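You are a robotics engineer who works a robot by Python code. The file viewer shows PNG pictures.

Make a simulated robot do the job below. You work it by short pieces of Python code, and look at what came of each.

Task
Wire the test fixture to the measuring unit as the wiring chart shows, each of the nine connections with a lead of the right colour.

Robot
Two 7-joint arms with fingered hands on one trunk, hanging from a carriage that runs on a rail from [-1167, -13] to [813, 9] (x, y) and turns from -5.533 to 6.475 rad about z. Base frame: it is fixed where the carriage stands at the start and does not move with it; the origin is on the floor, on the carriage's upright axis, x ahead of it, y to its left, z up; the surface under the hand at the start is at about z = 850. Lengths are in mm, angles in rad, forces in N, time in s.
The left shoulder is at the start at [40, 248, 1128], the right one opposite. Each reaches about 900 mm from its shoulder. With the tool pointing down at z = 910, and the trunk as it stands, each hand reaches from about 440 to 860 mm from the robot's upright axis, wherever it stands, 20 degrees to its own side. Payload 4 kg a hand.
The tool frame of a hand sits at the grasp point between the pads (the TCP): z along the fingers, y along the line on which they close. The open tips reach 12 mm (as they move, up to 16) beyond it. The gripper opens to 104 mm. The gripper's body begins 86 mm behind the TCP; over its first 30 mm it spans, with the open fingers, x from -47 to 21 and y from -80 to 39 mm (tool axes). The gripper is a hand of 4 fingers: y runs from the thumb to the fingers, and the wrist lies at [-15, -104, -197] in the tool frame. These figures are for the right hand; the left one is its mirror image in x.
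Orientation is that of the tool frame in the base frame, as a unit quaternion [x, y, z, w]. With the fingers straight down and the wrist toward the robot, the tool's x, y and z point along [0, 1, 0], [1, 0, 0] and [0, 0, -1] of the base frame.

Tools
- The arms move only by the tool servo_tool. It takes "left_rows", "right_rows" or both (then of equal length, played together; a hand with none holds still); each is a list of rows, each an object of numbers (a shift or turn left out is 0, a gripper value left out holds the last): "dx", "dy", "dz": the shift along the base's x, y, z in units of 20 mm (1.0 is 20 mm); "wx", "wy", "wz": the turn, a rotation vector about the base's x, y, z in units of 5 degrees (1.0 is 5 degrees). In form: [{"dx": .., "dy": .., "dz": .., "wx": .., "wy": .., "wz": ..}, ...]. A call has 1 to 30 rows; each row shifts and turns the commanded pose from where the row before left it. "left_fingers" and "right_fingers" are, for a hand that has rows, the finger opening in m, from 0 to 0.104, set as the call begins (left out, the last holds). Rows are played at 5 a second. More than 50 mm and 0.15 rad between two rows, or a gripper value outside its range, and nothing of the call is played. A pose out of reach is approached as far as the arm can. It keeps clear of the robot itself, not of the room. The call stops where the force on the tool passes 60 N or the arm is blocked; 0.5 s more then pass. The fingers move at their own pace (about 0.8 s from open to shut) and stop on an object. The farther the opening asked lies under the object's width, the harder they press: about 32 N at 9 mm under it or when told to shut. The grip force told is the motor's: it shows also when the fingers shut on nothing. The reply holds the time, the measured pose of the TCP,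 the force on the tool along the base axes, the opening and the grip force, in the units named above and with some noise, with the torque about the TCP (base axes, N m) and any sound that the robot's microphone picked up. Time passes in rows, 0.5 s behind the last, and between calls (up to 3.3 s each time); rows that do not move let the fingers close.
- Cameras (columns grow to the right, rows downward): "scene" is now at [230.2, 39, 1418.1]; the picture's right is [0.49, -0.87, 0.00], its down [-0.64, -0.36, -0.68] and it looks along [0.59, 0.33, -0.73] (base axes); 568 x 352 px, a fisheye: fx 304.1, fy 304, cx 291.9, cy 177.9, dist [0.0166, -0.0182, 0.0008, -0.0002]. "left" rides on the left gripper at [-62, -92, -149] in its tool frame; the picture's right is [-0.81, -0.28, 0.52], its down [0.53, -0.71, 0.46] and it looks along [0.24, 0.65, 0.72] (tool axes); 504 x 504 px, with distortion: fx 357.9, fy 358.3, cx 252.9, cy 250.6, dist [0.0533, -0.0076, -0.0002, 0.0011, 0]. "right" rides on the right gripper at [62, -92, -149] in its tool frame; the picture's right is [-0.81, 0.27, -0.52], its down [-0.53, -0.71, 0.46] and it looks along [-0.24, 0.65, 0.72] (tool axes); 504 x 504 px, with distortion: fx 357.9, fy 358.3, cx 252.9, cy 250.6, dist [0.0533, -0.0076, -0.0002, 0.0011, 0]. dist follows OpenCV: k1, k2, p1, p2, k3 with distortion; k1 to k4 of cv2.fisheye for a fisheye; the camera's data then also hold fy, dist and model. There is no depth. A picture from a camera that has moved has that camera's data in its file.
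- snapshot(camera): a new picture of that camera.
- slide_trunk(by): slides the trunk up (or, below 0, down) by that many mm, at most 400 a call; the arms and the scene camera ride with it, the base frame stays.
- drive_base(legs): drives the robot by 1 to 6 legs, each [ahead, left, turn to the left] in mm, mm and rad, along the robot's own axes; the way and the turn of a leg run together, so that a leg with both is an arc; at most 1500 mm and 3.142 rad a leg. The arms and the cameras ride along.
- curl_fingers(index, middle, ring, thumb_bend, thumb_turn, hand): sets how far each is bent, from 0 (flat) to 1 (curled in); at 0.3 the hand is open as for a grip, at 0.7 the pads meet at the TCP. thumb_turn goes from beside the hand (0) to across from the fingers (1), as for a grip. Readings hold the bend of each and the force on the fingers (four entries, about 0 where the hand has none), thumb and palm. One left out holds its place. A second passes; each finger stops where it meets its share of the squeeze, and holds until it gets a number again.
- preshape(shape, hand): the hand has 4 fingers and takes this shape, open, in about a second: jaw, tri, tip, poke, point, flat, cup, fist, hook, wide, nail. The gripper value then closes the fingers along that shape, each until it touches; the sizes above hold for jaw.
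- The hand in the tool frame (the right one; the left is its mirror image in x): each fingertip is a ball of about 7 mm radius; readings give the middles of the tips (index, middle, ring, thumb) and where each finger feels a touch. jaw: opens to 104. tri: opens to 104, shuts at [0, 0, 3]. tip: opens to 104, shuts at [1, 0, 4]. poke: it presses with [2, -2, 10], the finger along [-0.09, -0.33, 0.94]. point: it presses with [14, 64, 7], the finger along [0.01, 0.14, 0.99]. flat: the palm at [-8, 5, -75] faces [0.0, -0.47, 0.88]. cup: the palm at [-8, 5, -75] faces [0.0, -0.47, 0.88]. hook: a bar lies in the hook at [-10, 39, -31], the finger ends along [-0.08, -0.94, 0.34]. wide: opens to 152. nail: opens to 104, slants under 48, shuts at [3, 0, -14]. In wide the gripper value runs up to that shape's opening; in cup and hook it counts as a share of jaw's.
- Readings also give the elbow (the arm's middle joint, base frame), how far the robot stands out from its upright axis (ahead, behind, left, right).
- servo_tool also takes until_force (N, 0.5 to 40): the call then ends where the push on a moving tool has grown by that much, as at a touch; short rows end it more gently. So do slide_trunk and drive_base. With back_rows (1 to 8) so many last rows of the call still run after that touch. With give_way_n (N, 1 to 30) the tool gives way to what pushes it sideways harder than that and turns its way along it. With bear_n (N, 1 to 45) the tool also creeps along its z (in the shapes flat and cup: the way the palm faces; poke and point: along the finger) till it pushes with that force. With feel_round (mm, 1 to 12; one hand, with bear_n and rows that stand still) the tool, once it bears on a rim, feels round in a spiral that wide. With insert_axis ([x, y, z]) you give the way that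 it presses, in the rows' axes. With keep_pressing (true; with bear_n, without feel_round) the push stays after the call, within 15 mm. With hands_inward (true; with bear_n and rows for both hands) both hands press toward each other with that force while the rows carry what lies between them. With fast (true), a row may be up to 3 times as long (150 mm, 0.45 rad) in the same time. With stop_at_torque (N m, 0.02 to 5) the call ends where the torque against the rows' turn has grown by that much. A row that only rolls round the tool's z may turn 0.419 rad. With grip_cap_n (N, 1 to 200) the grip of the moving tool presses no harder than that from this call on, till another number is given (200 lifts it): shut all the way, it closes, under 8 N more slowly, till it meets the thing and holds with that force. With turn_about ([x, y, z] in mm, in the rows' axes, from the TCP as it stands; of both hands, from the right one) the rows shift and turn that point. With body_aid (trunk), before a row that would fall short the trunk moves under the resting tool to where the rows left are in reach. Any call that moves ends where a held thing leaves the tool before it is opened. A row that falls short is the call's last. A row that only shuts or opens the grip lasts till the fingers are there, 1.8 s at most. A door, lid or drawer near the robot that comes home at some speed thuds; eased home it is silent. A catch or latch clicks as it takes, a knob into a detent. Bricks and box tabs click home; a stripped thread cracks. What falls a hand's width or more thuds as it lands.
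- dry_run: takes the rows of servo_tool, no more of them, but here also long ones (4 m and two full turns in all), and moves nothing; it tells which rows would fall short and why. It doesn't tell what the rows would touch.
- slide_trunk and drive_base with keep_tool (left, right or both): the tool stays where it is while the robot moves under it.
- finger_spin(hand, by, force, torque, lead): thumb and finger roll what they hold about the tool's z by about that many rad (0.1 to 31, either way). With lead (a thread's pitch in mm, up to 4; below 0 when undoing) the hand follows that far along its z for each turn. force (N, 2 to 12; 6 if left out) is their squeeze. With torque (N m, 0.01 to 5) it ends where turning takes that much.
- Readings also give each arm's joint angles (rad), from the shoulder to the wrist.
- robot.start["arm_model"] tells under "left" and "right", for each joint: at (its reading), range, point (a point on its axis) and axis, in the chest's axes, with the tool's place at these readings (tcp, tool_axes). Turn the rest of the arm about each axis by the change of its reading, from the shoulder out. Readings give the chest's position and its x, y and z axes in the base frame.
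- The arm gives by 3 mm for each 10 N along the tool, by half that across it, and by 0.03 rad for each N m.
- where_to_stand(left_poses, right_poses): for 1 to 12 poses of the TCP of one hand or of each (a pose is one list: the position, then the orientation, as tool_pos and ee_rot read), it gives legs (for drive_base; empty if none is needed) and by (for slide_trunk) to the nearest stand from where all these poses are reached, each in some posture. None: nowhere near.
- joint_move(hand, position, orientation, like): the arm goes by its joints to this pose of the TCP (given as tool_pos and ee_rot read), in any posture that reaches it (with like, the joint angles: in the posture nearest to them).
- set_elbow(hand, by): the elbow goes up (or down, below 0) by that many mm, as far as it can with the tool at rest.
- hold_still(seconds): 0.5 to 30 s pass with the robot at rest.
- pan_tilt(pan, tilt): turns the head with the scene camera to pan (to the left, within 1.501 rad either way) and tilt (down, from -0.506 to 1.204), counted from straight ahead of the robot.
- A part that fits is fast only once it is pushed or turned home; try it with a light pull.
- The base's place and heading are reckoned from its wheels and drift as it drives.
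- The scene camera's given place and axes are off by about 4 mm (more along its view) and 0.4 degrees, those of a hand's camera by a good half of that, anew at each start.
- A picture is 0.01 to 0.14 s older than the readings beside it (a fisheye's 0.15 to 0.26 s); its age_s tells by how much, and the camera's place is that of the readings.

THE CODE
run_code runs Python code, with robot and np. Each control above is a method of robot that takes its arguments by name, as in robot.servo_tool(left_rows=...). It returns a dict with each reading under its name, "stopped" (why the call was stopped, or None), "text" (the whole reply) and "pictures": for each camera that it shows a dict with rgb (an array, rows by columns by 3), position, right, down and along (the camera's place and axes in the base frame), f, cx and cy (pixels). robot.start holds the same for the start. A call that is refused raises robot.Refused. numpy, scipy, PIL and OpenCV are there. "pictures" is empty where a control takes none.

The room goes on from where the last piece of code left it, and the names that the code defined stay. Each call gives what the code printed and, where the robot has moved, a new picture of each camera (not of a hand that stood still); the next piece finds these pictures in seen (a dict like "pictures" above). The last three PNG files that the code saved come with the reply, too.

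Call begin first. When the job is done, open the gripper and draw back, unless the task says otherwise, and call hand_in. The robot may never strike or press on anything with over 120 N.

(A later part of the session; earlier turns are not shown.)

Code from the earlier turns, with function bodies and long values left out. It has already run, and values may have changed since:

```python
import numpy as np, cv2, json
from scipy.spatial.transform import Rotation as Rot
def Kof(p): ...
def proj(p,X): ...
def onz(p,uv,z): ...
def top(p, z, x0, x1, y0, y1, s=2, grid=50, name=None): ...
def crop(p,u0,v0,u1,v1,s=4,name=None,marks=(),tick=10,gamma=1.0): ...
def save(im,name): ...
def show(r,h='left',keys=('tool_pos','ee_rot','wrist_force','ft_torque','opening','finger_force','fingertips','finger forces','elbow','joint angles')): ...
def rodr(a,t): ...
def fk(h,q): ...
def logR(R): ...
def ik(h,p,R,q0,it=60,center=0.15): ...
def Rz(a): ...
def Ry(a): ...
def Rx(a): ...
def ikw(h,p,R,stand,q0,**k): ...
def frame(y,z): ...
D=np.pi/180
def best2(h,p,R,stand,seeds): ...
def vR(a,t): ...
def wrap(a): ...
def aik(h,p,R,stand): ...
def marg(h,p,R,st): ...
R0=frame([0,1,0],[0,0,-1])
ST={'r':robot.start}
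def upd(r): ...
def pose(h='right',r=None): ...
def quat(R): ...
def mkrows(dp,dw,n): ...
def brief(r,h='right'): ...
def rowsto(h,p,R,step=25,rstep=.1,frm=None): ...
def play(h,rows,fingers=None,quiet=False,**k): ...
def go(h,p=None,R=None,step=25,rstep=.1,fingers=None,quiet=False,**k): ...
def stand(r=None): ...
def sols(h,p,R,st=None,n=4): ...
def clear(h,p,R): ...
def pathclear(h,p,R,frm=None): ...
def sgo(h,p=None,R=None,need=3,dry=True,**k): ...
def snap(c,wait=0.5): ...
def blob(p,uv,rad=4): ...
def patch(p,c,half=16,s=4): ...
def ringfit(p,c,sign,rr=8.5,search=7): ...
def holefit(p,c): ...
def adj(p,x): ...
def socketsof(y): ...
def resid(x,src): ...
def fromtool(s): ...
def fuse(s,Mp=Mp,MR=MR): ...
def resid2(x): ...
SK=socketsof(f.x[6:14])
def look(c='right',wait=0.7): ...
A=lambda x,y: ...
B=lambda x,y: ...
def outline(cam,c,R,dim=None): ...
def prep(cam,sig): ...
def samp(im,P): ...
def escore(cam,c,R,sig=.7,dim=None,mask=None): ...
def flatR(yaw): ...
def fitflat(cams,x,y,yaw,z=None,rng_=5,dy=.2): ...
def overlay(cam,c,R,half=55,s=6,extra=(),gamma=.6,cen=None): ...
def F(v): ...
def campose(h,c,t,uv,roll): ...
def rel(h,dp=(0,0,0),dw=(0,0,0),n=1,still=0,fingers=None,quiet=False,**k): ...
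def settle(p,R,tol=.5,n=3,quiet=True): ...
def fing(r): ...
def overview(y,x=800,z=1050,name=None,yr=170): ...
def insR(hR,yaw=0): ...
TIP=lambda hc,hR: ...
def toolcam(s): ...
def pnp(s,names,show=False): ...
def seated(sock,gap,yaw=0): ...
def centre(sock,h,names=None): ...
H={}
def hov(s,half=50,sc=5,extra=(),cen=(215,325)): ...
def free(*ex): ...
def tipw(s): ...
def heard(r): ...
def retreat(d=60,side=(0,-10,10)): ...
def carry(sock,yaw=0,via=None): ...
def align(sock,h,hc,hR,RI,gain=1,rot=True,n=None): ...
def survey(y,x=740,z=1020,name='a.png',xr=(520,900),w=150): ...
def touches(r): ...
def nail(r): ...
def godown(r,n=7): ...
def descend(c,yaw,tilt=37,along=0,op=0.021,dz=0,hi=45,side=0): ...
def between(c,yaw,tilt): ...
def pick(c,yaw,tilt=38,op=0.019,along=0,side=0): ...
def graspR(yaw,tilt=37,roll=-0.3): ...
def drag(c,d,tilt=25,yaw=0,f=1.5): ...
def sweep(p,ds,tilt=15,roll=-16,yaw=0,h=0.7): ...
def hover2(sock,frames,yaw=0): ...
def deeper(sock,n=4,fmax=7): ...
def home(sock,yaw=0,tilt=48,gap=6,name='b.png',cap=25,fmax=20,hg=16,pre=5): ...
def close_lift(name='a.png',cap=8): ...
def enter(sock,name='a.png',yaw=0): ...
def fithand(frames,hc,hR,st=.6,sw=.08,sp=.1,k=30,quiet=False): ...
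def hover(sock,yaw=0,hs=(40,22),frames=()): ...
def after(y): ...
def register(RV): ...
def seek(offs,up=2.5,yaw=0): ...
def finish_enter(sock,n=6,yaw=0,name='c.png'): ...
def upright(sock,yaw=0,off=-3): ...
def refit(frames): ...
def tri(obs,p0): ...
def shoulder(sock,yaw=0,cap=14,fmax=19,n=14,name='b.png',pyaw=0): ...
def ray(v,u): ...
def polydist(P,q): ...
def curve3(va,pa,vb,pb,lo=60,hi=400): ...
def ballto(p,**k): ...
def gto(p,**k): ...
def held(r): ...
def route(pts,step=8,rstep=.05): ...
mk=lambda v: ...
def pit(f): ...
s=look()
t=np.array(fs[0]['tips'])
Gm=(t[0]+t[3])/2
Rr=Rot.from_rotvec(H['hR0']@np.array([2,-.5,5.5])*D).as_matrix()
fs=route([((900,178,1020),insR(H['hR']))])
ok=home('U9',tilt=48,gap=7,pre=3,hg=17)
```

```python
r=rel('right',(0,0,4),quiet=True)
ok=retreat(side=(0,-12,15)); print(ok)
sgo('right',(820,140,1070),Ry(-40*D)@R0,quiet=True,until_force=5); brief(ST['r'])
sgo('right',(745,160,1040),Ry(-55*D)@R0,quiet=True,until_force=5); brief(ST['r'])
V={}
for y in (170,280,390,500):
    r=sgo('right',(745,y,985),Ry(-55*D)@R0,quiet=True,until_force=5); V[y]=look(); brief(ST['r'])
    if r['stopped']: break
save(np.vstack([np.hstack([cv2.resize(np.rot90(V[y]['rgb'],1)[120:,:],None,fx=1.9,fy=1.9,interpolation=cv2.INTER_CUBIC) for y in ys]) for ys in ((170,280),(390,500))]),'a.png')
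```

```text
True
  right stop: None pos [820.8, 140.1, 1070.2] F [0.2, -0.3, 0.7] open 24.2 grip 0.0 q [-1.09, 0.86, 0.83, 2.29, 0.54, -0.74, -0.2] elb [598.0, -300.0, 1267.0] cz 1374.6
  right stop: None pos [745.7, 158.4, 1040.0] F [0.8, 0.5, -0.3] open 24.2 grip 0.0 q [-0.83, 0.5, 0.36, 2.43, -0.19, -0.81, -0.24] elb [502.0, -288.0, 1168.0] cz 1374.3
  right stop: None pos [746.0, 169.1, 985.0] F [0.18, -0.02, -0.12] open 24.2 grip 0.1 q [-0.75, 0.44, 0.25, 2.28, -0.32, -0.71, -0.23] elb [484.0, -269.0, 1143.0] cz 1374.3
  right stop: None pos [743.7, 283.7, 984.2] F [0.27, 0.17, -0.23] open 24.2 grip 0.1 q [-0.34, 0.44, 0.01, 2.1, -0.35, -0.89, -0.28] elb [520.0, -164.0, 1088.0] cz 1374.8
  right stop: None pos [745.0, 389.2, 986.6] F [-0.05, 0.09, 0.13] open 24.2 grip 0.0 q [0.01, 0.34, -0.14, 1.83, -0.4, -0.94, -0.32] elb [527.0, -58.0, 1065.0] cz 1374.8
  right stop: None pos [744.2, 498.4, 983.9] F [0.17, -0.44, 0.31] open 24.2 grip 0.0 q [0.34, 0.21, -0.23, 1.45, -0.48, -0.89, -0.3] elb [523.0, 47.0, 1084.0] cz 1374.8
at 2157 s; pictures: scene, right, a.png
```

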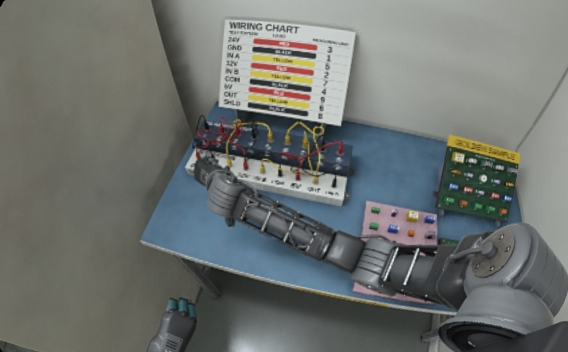

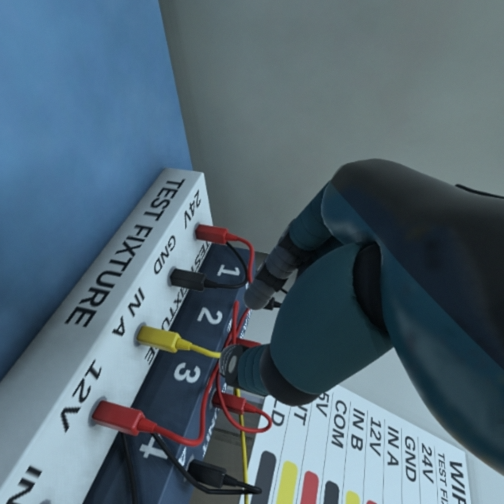

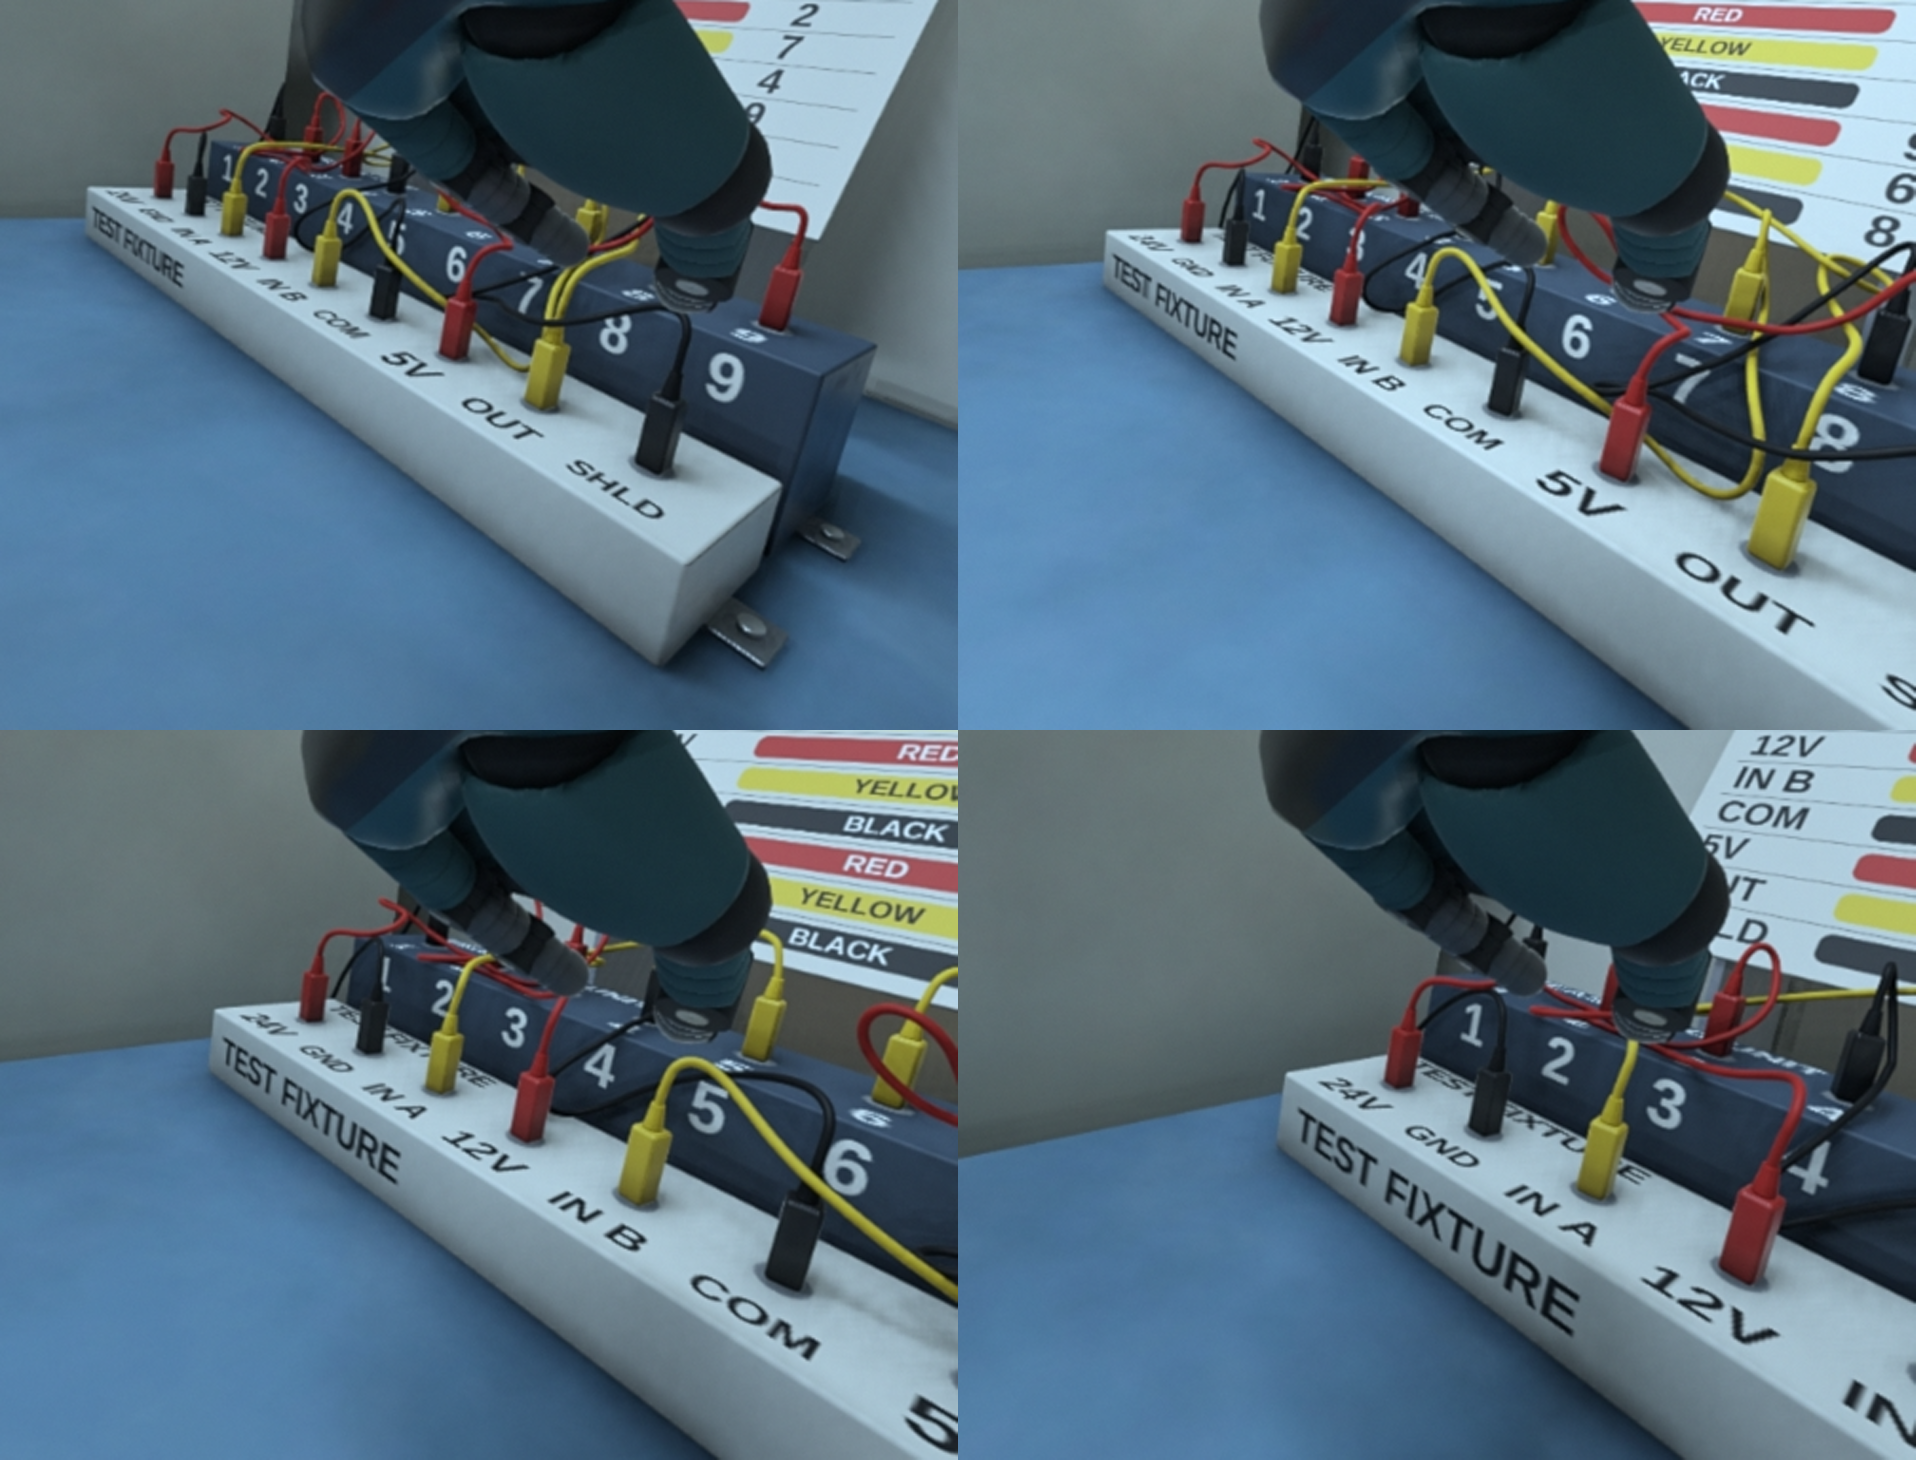

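```python
W={}
sgo('right',(760,500,1075),Ry(-50*D)@R0,quiet=True,until_force=5)
for y in (520,410,300,190):
    r=sgo('right',(835,y,1085),Ry(-50*D)@R0,quiet=True,until_force=5); W[y]=look(); brief(ST['r'])
    if r['stopped']: break
ims=[]
for k in range(1,10):
    n='U%d'%k; y=min(W,key=lambda y:abs(y+45-SK[n][1])); v=W[y]
    ims.append(np.rot90(overlay(v,*seated(n,0),half=30,s=6,gamma=.6),1))
ims.append(np.zeros_like(ims[0]))
save(np.vstack([np.hstack(ims[:5]),np.hstack(ims[5:])]),'a.png')
save(np.hstack([cv2.resize(np.rot90(W[y]['rgb'],1)[150:,:],None,fx=1.9,fy=1.9,interpolation=cv2.INTER_CUBIC) for y in (520,300)]),'b.png')
```

```text
right stop: None pos [836.0, 521.1, 1084.9] F [-0.13, 0.11, 0.18] open 24.3 grip 0.2 q [0.58, 0.32, -0.13, 1.36, -0.13, -1.0, -0.56] elb [581.0, 95.0, 1132.0] cz 1374.8
  right stop: None pos [835.0, 410.5, 1086.0] F [0.42, 0.33, -0.15] open 24.3 grip 0.2 q [0.25, 0.45, 0.01, 1.77, -0.01, -1.09, -0.58] elb [586.0, -9.0, 1102.0] cz 1374.8
  right stop: None pos [833.1, 297.5, 1083.8] F [0.08, 0.17, -0.12] open 24.3 grip 0.1 q [-0.11, 0.54, 0.24, 2.07, 0.14, -1.08, -0.61] elb [577.0, -112.0, 1096.0] cz 1374.8
  right stop: None pos [836.4, 191.3, 1085.0] F [-0.23, -0.04, -0.06] open 24.3 grip 0.1 q [-0.47, 0.5, 0.55, 2.26, 0.31, -0.98, -0.68] elb [537.0, -207.0, 1114.0] cz 1374.8
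at 2182 s; pictures: scene, right, a.png, b.png
```

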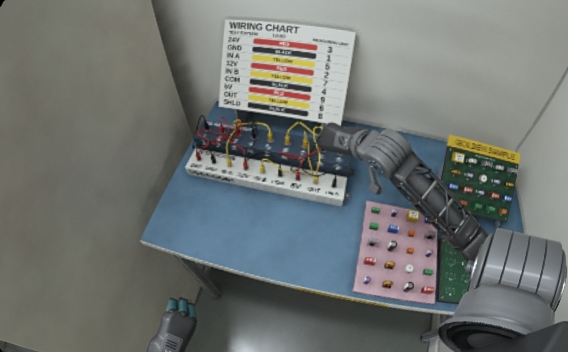

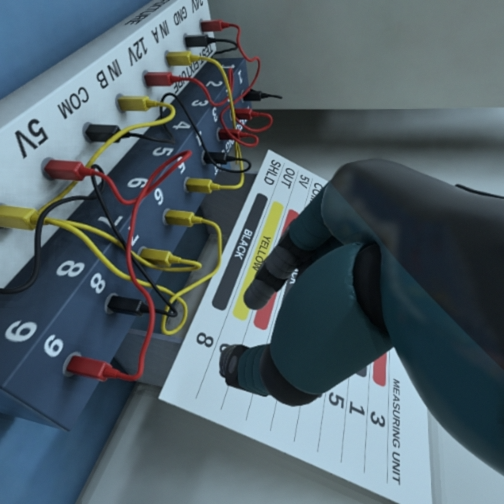

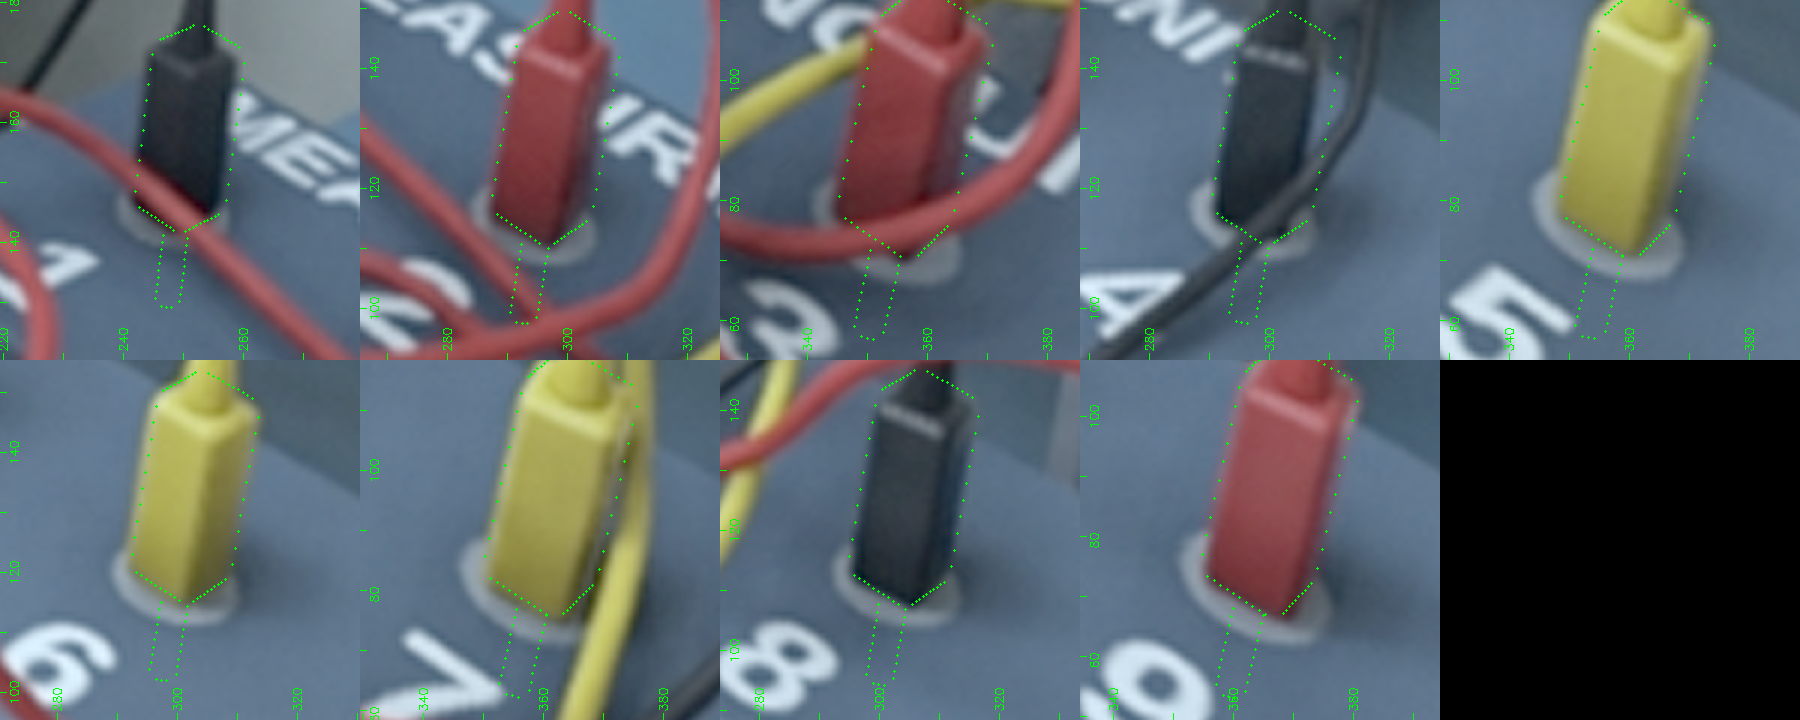

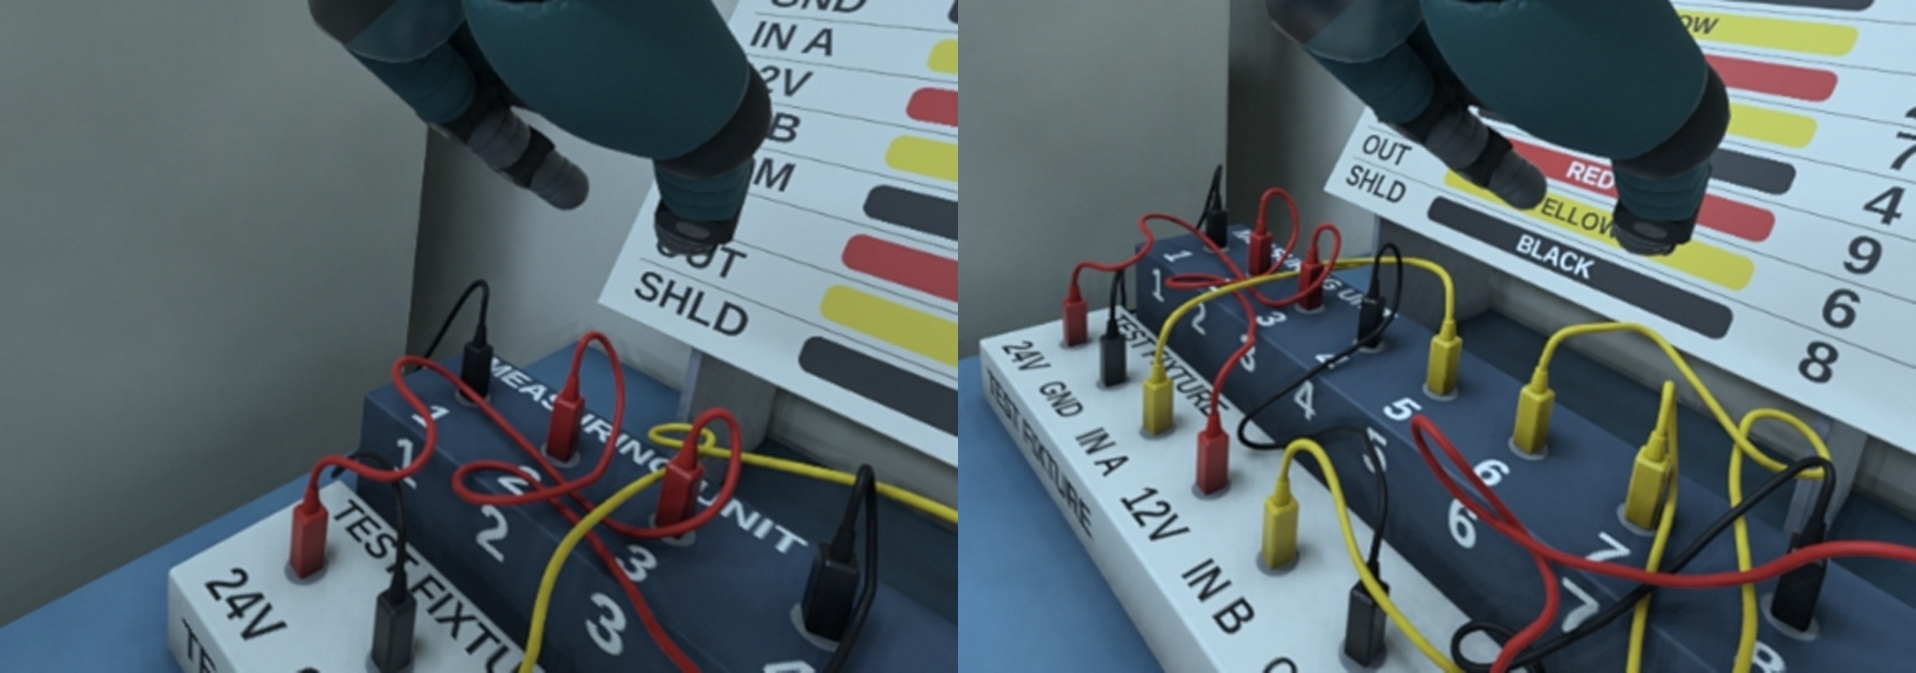

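```python
sgo('right',(720,230,1110),Ry(-45*D)@R0,quiet=True,until_force=6)
sgo('right',(600,250,1110),Rz(35*D)@Ry(-20*D)@R0,quiet=True,until_force=6); brief(ST['r'])
r=rel('right',n=5,fingers=0.08,quiet=True); brief(r)
r=robot.hold_still(seconds=3); print(r['text'][:900])
s=robot.snapshot(camera='scene')['pictures']['scene']
save(cv2.resize(s['rgb'][5:215,170:380],None,fx=5,fy=5,interpolation=cv2.INTER_CUBIC),'a.png')
```

```text
Traceback (most recent call last):
  File "code202", line 2, in <module>
    sgo('right',(600,250,1110),Rz(35*D)@Ry(-20*D)@R0,quiet=True,until_force=6); brief(ST['r'])
    ~~~^^^^^^^^^^^^^^^^^^^^^^^^^^^^^^^^^^^^^^^^^^^^^^^^^^^^^^^^^^^^^^^^^^^^^^^
Exception: right hand would fall short: row 2, 4 (row 2: joint 4 at its end (1 is at the shoulder); short by 16.0 mm and 0.087 rad; another posture of the arm reaches the last pose; with body_aid the robot looks for a place from which the rows are in reach)
right fingertips at the last pose, as now bent (base frame): [[591.0, 265.0, 1106.0], [596.0, 242.0, 1157.0], [608.0, 247.0, 1170.0], [613.0, 234.0, 1107.0]]
at 2188 s; pictures: scene, right
```

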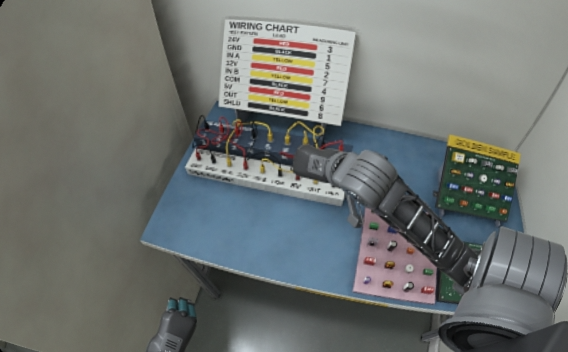

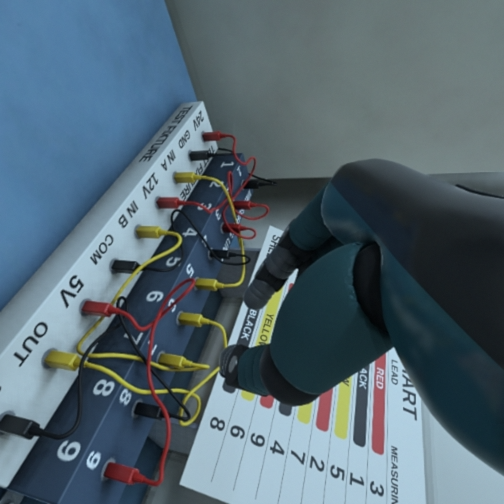

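```python
sgo('right',(690,240,1085),Rz(15*D)@Ry(-10*D)@R0,quiet=True,until_force=6); brief(ST['r'])
sgo('right',(570,260,1040),Rz(30*D)@Ry(10*D)@R0,quiet=True,until_force=6); brief(ST['r'])
r=rel('right',n=5,fingers=0.08,quiet=True); brief(r)
r=robot.hold_still(seconds=3); print(r['text'][:900])
s=robot.snapshot(camera='scene')['pictures']['scene']
save(cv2.resize(s['rgb'][5:215,170:380],None,fx=5,fy=5,interpolation=cv2.INTER_CUBIC),'a.png')
```

```text
right stop: None pos [690.6, 240.5, 1084.9] F [0.0, 0.4, -0.2] open 24.3 grip 0.1 q [-0.17, 0.51, 0.48, 2.24, 0.93, -1.58, -0.64] elb [566.0, -134.0, 1094.0] cz 1372.5
  right stop: None pos [572.3, 261.3, 1039.0] F [0.6, -0.5, 0.3] open 24.3 grip 0.0 q [-0.1, 0.45, 0.23, 2.15, 1.1, -1.69, -0.58] elb [552.0, -105.0, 1082.0] cz 1372.7
  right stop: None pos [572.0, 261.3, 1038.8] F [-0.13, 0.11, 0.08] open 79.2 grip 0.0 q [-0.1, 0.45, 0.23, 2.15, 1.1, -1.69, -0.58] elb [552.0, -105.0, 1082.0] cz 1372.7
clock: 2200.1
left_tool_pos: [343.7, 422.9, 1033.3]
left_ee_rot: [0.719, 0.58, 0.382, -0.013]
left_wrist_force: [-0.8, -0.2, -0.2]
left_mean force: [-0.11, 0.0, 0.07]
left_ft_torque: [0.0, -0.02, 0.0]
left_opening: 20.9
left_finger_force: 0.0
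left_shape: tip
left_bend: [0.62, 0.93, 0.95, 0.62, 1.0]
left_finger forces: [0.1, 0.1, 0.1, 0.0, 0.0, 0.0]
left_fingertips: [[0.0, 16.9, 3.9], [9.4, -3.7, -46.5], [24.6, -7.3, -54.6], [-0.3, -18.1, 3.1]]
left_joint angles: [0.7, 0.852, -1.342, 2.079, 0.129, -0.267, 0.147]
left_elbow: [-199.0, 359.9, 1196.8]
right_tool_pos: [572.0, 261.3, 1038.8]
right_ee_rot: [-0.256, 0.963, -0.022, -0.082]
right_wrist_force: [1.0, -1.0, -0.1]
right_mean force: [0.04, -0.01, 0.02]
right_ft_torque: [0.0, 0.03, -0.02]
right_opening: 79.2
right_finger_force: 0.2
right_shape: tip
right_bend: [0.39, 0.93, 0.95, 0.4, 0.99]
right_finger forces: [0.0, 0.0, 0.0, 0.0, 0.0, 0
at 2200 s; pictures: scene, right, a.png
```

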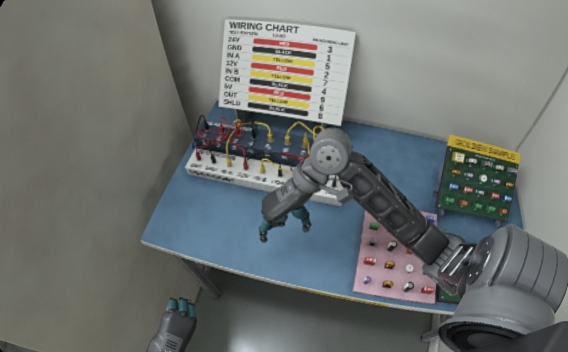

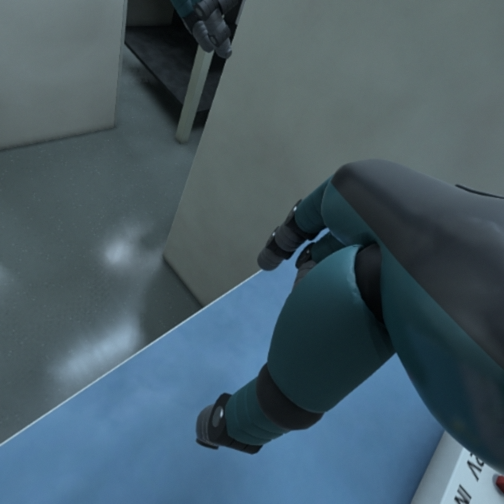

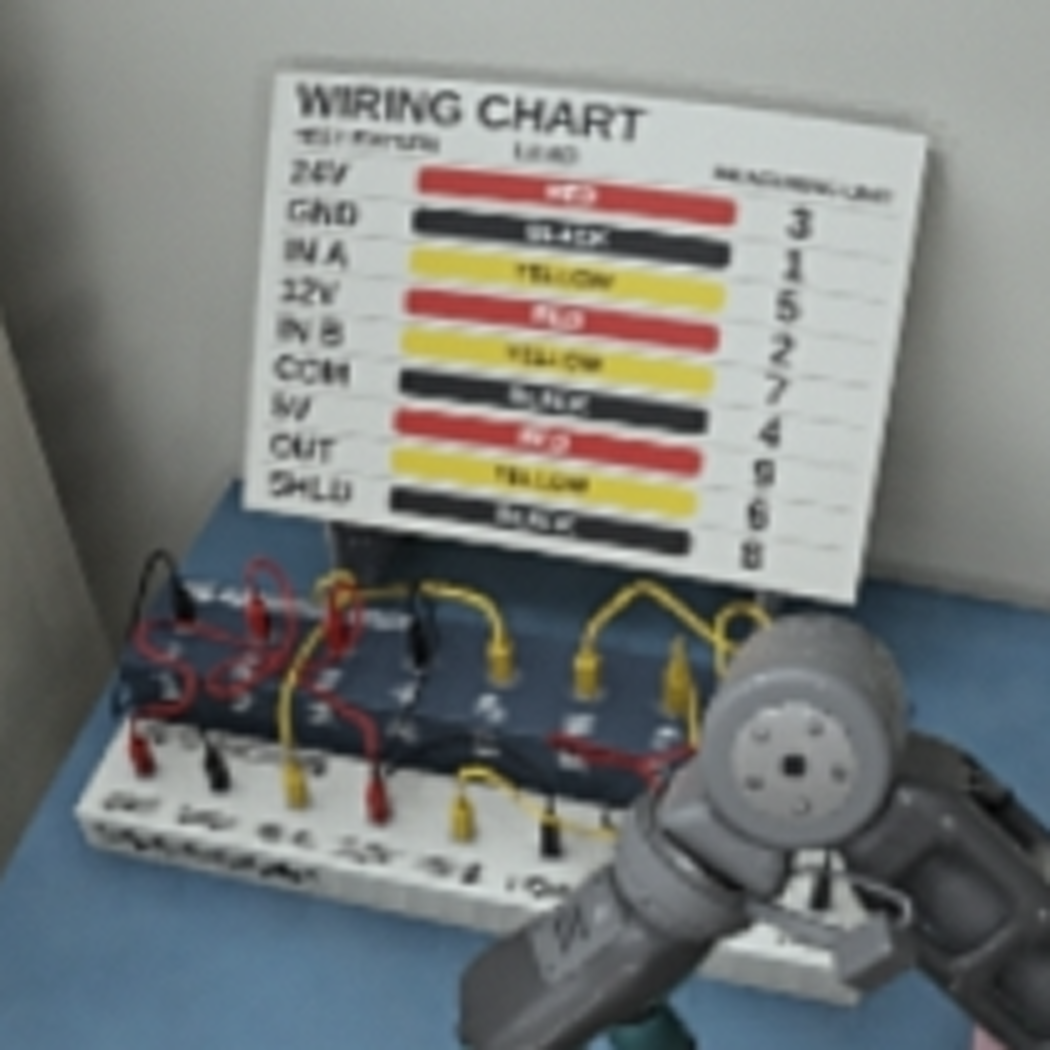

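Request:
hand_in()

```text
Handed in.
```

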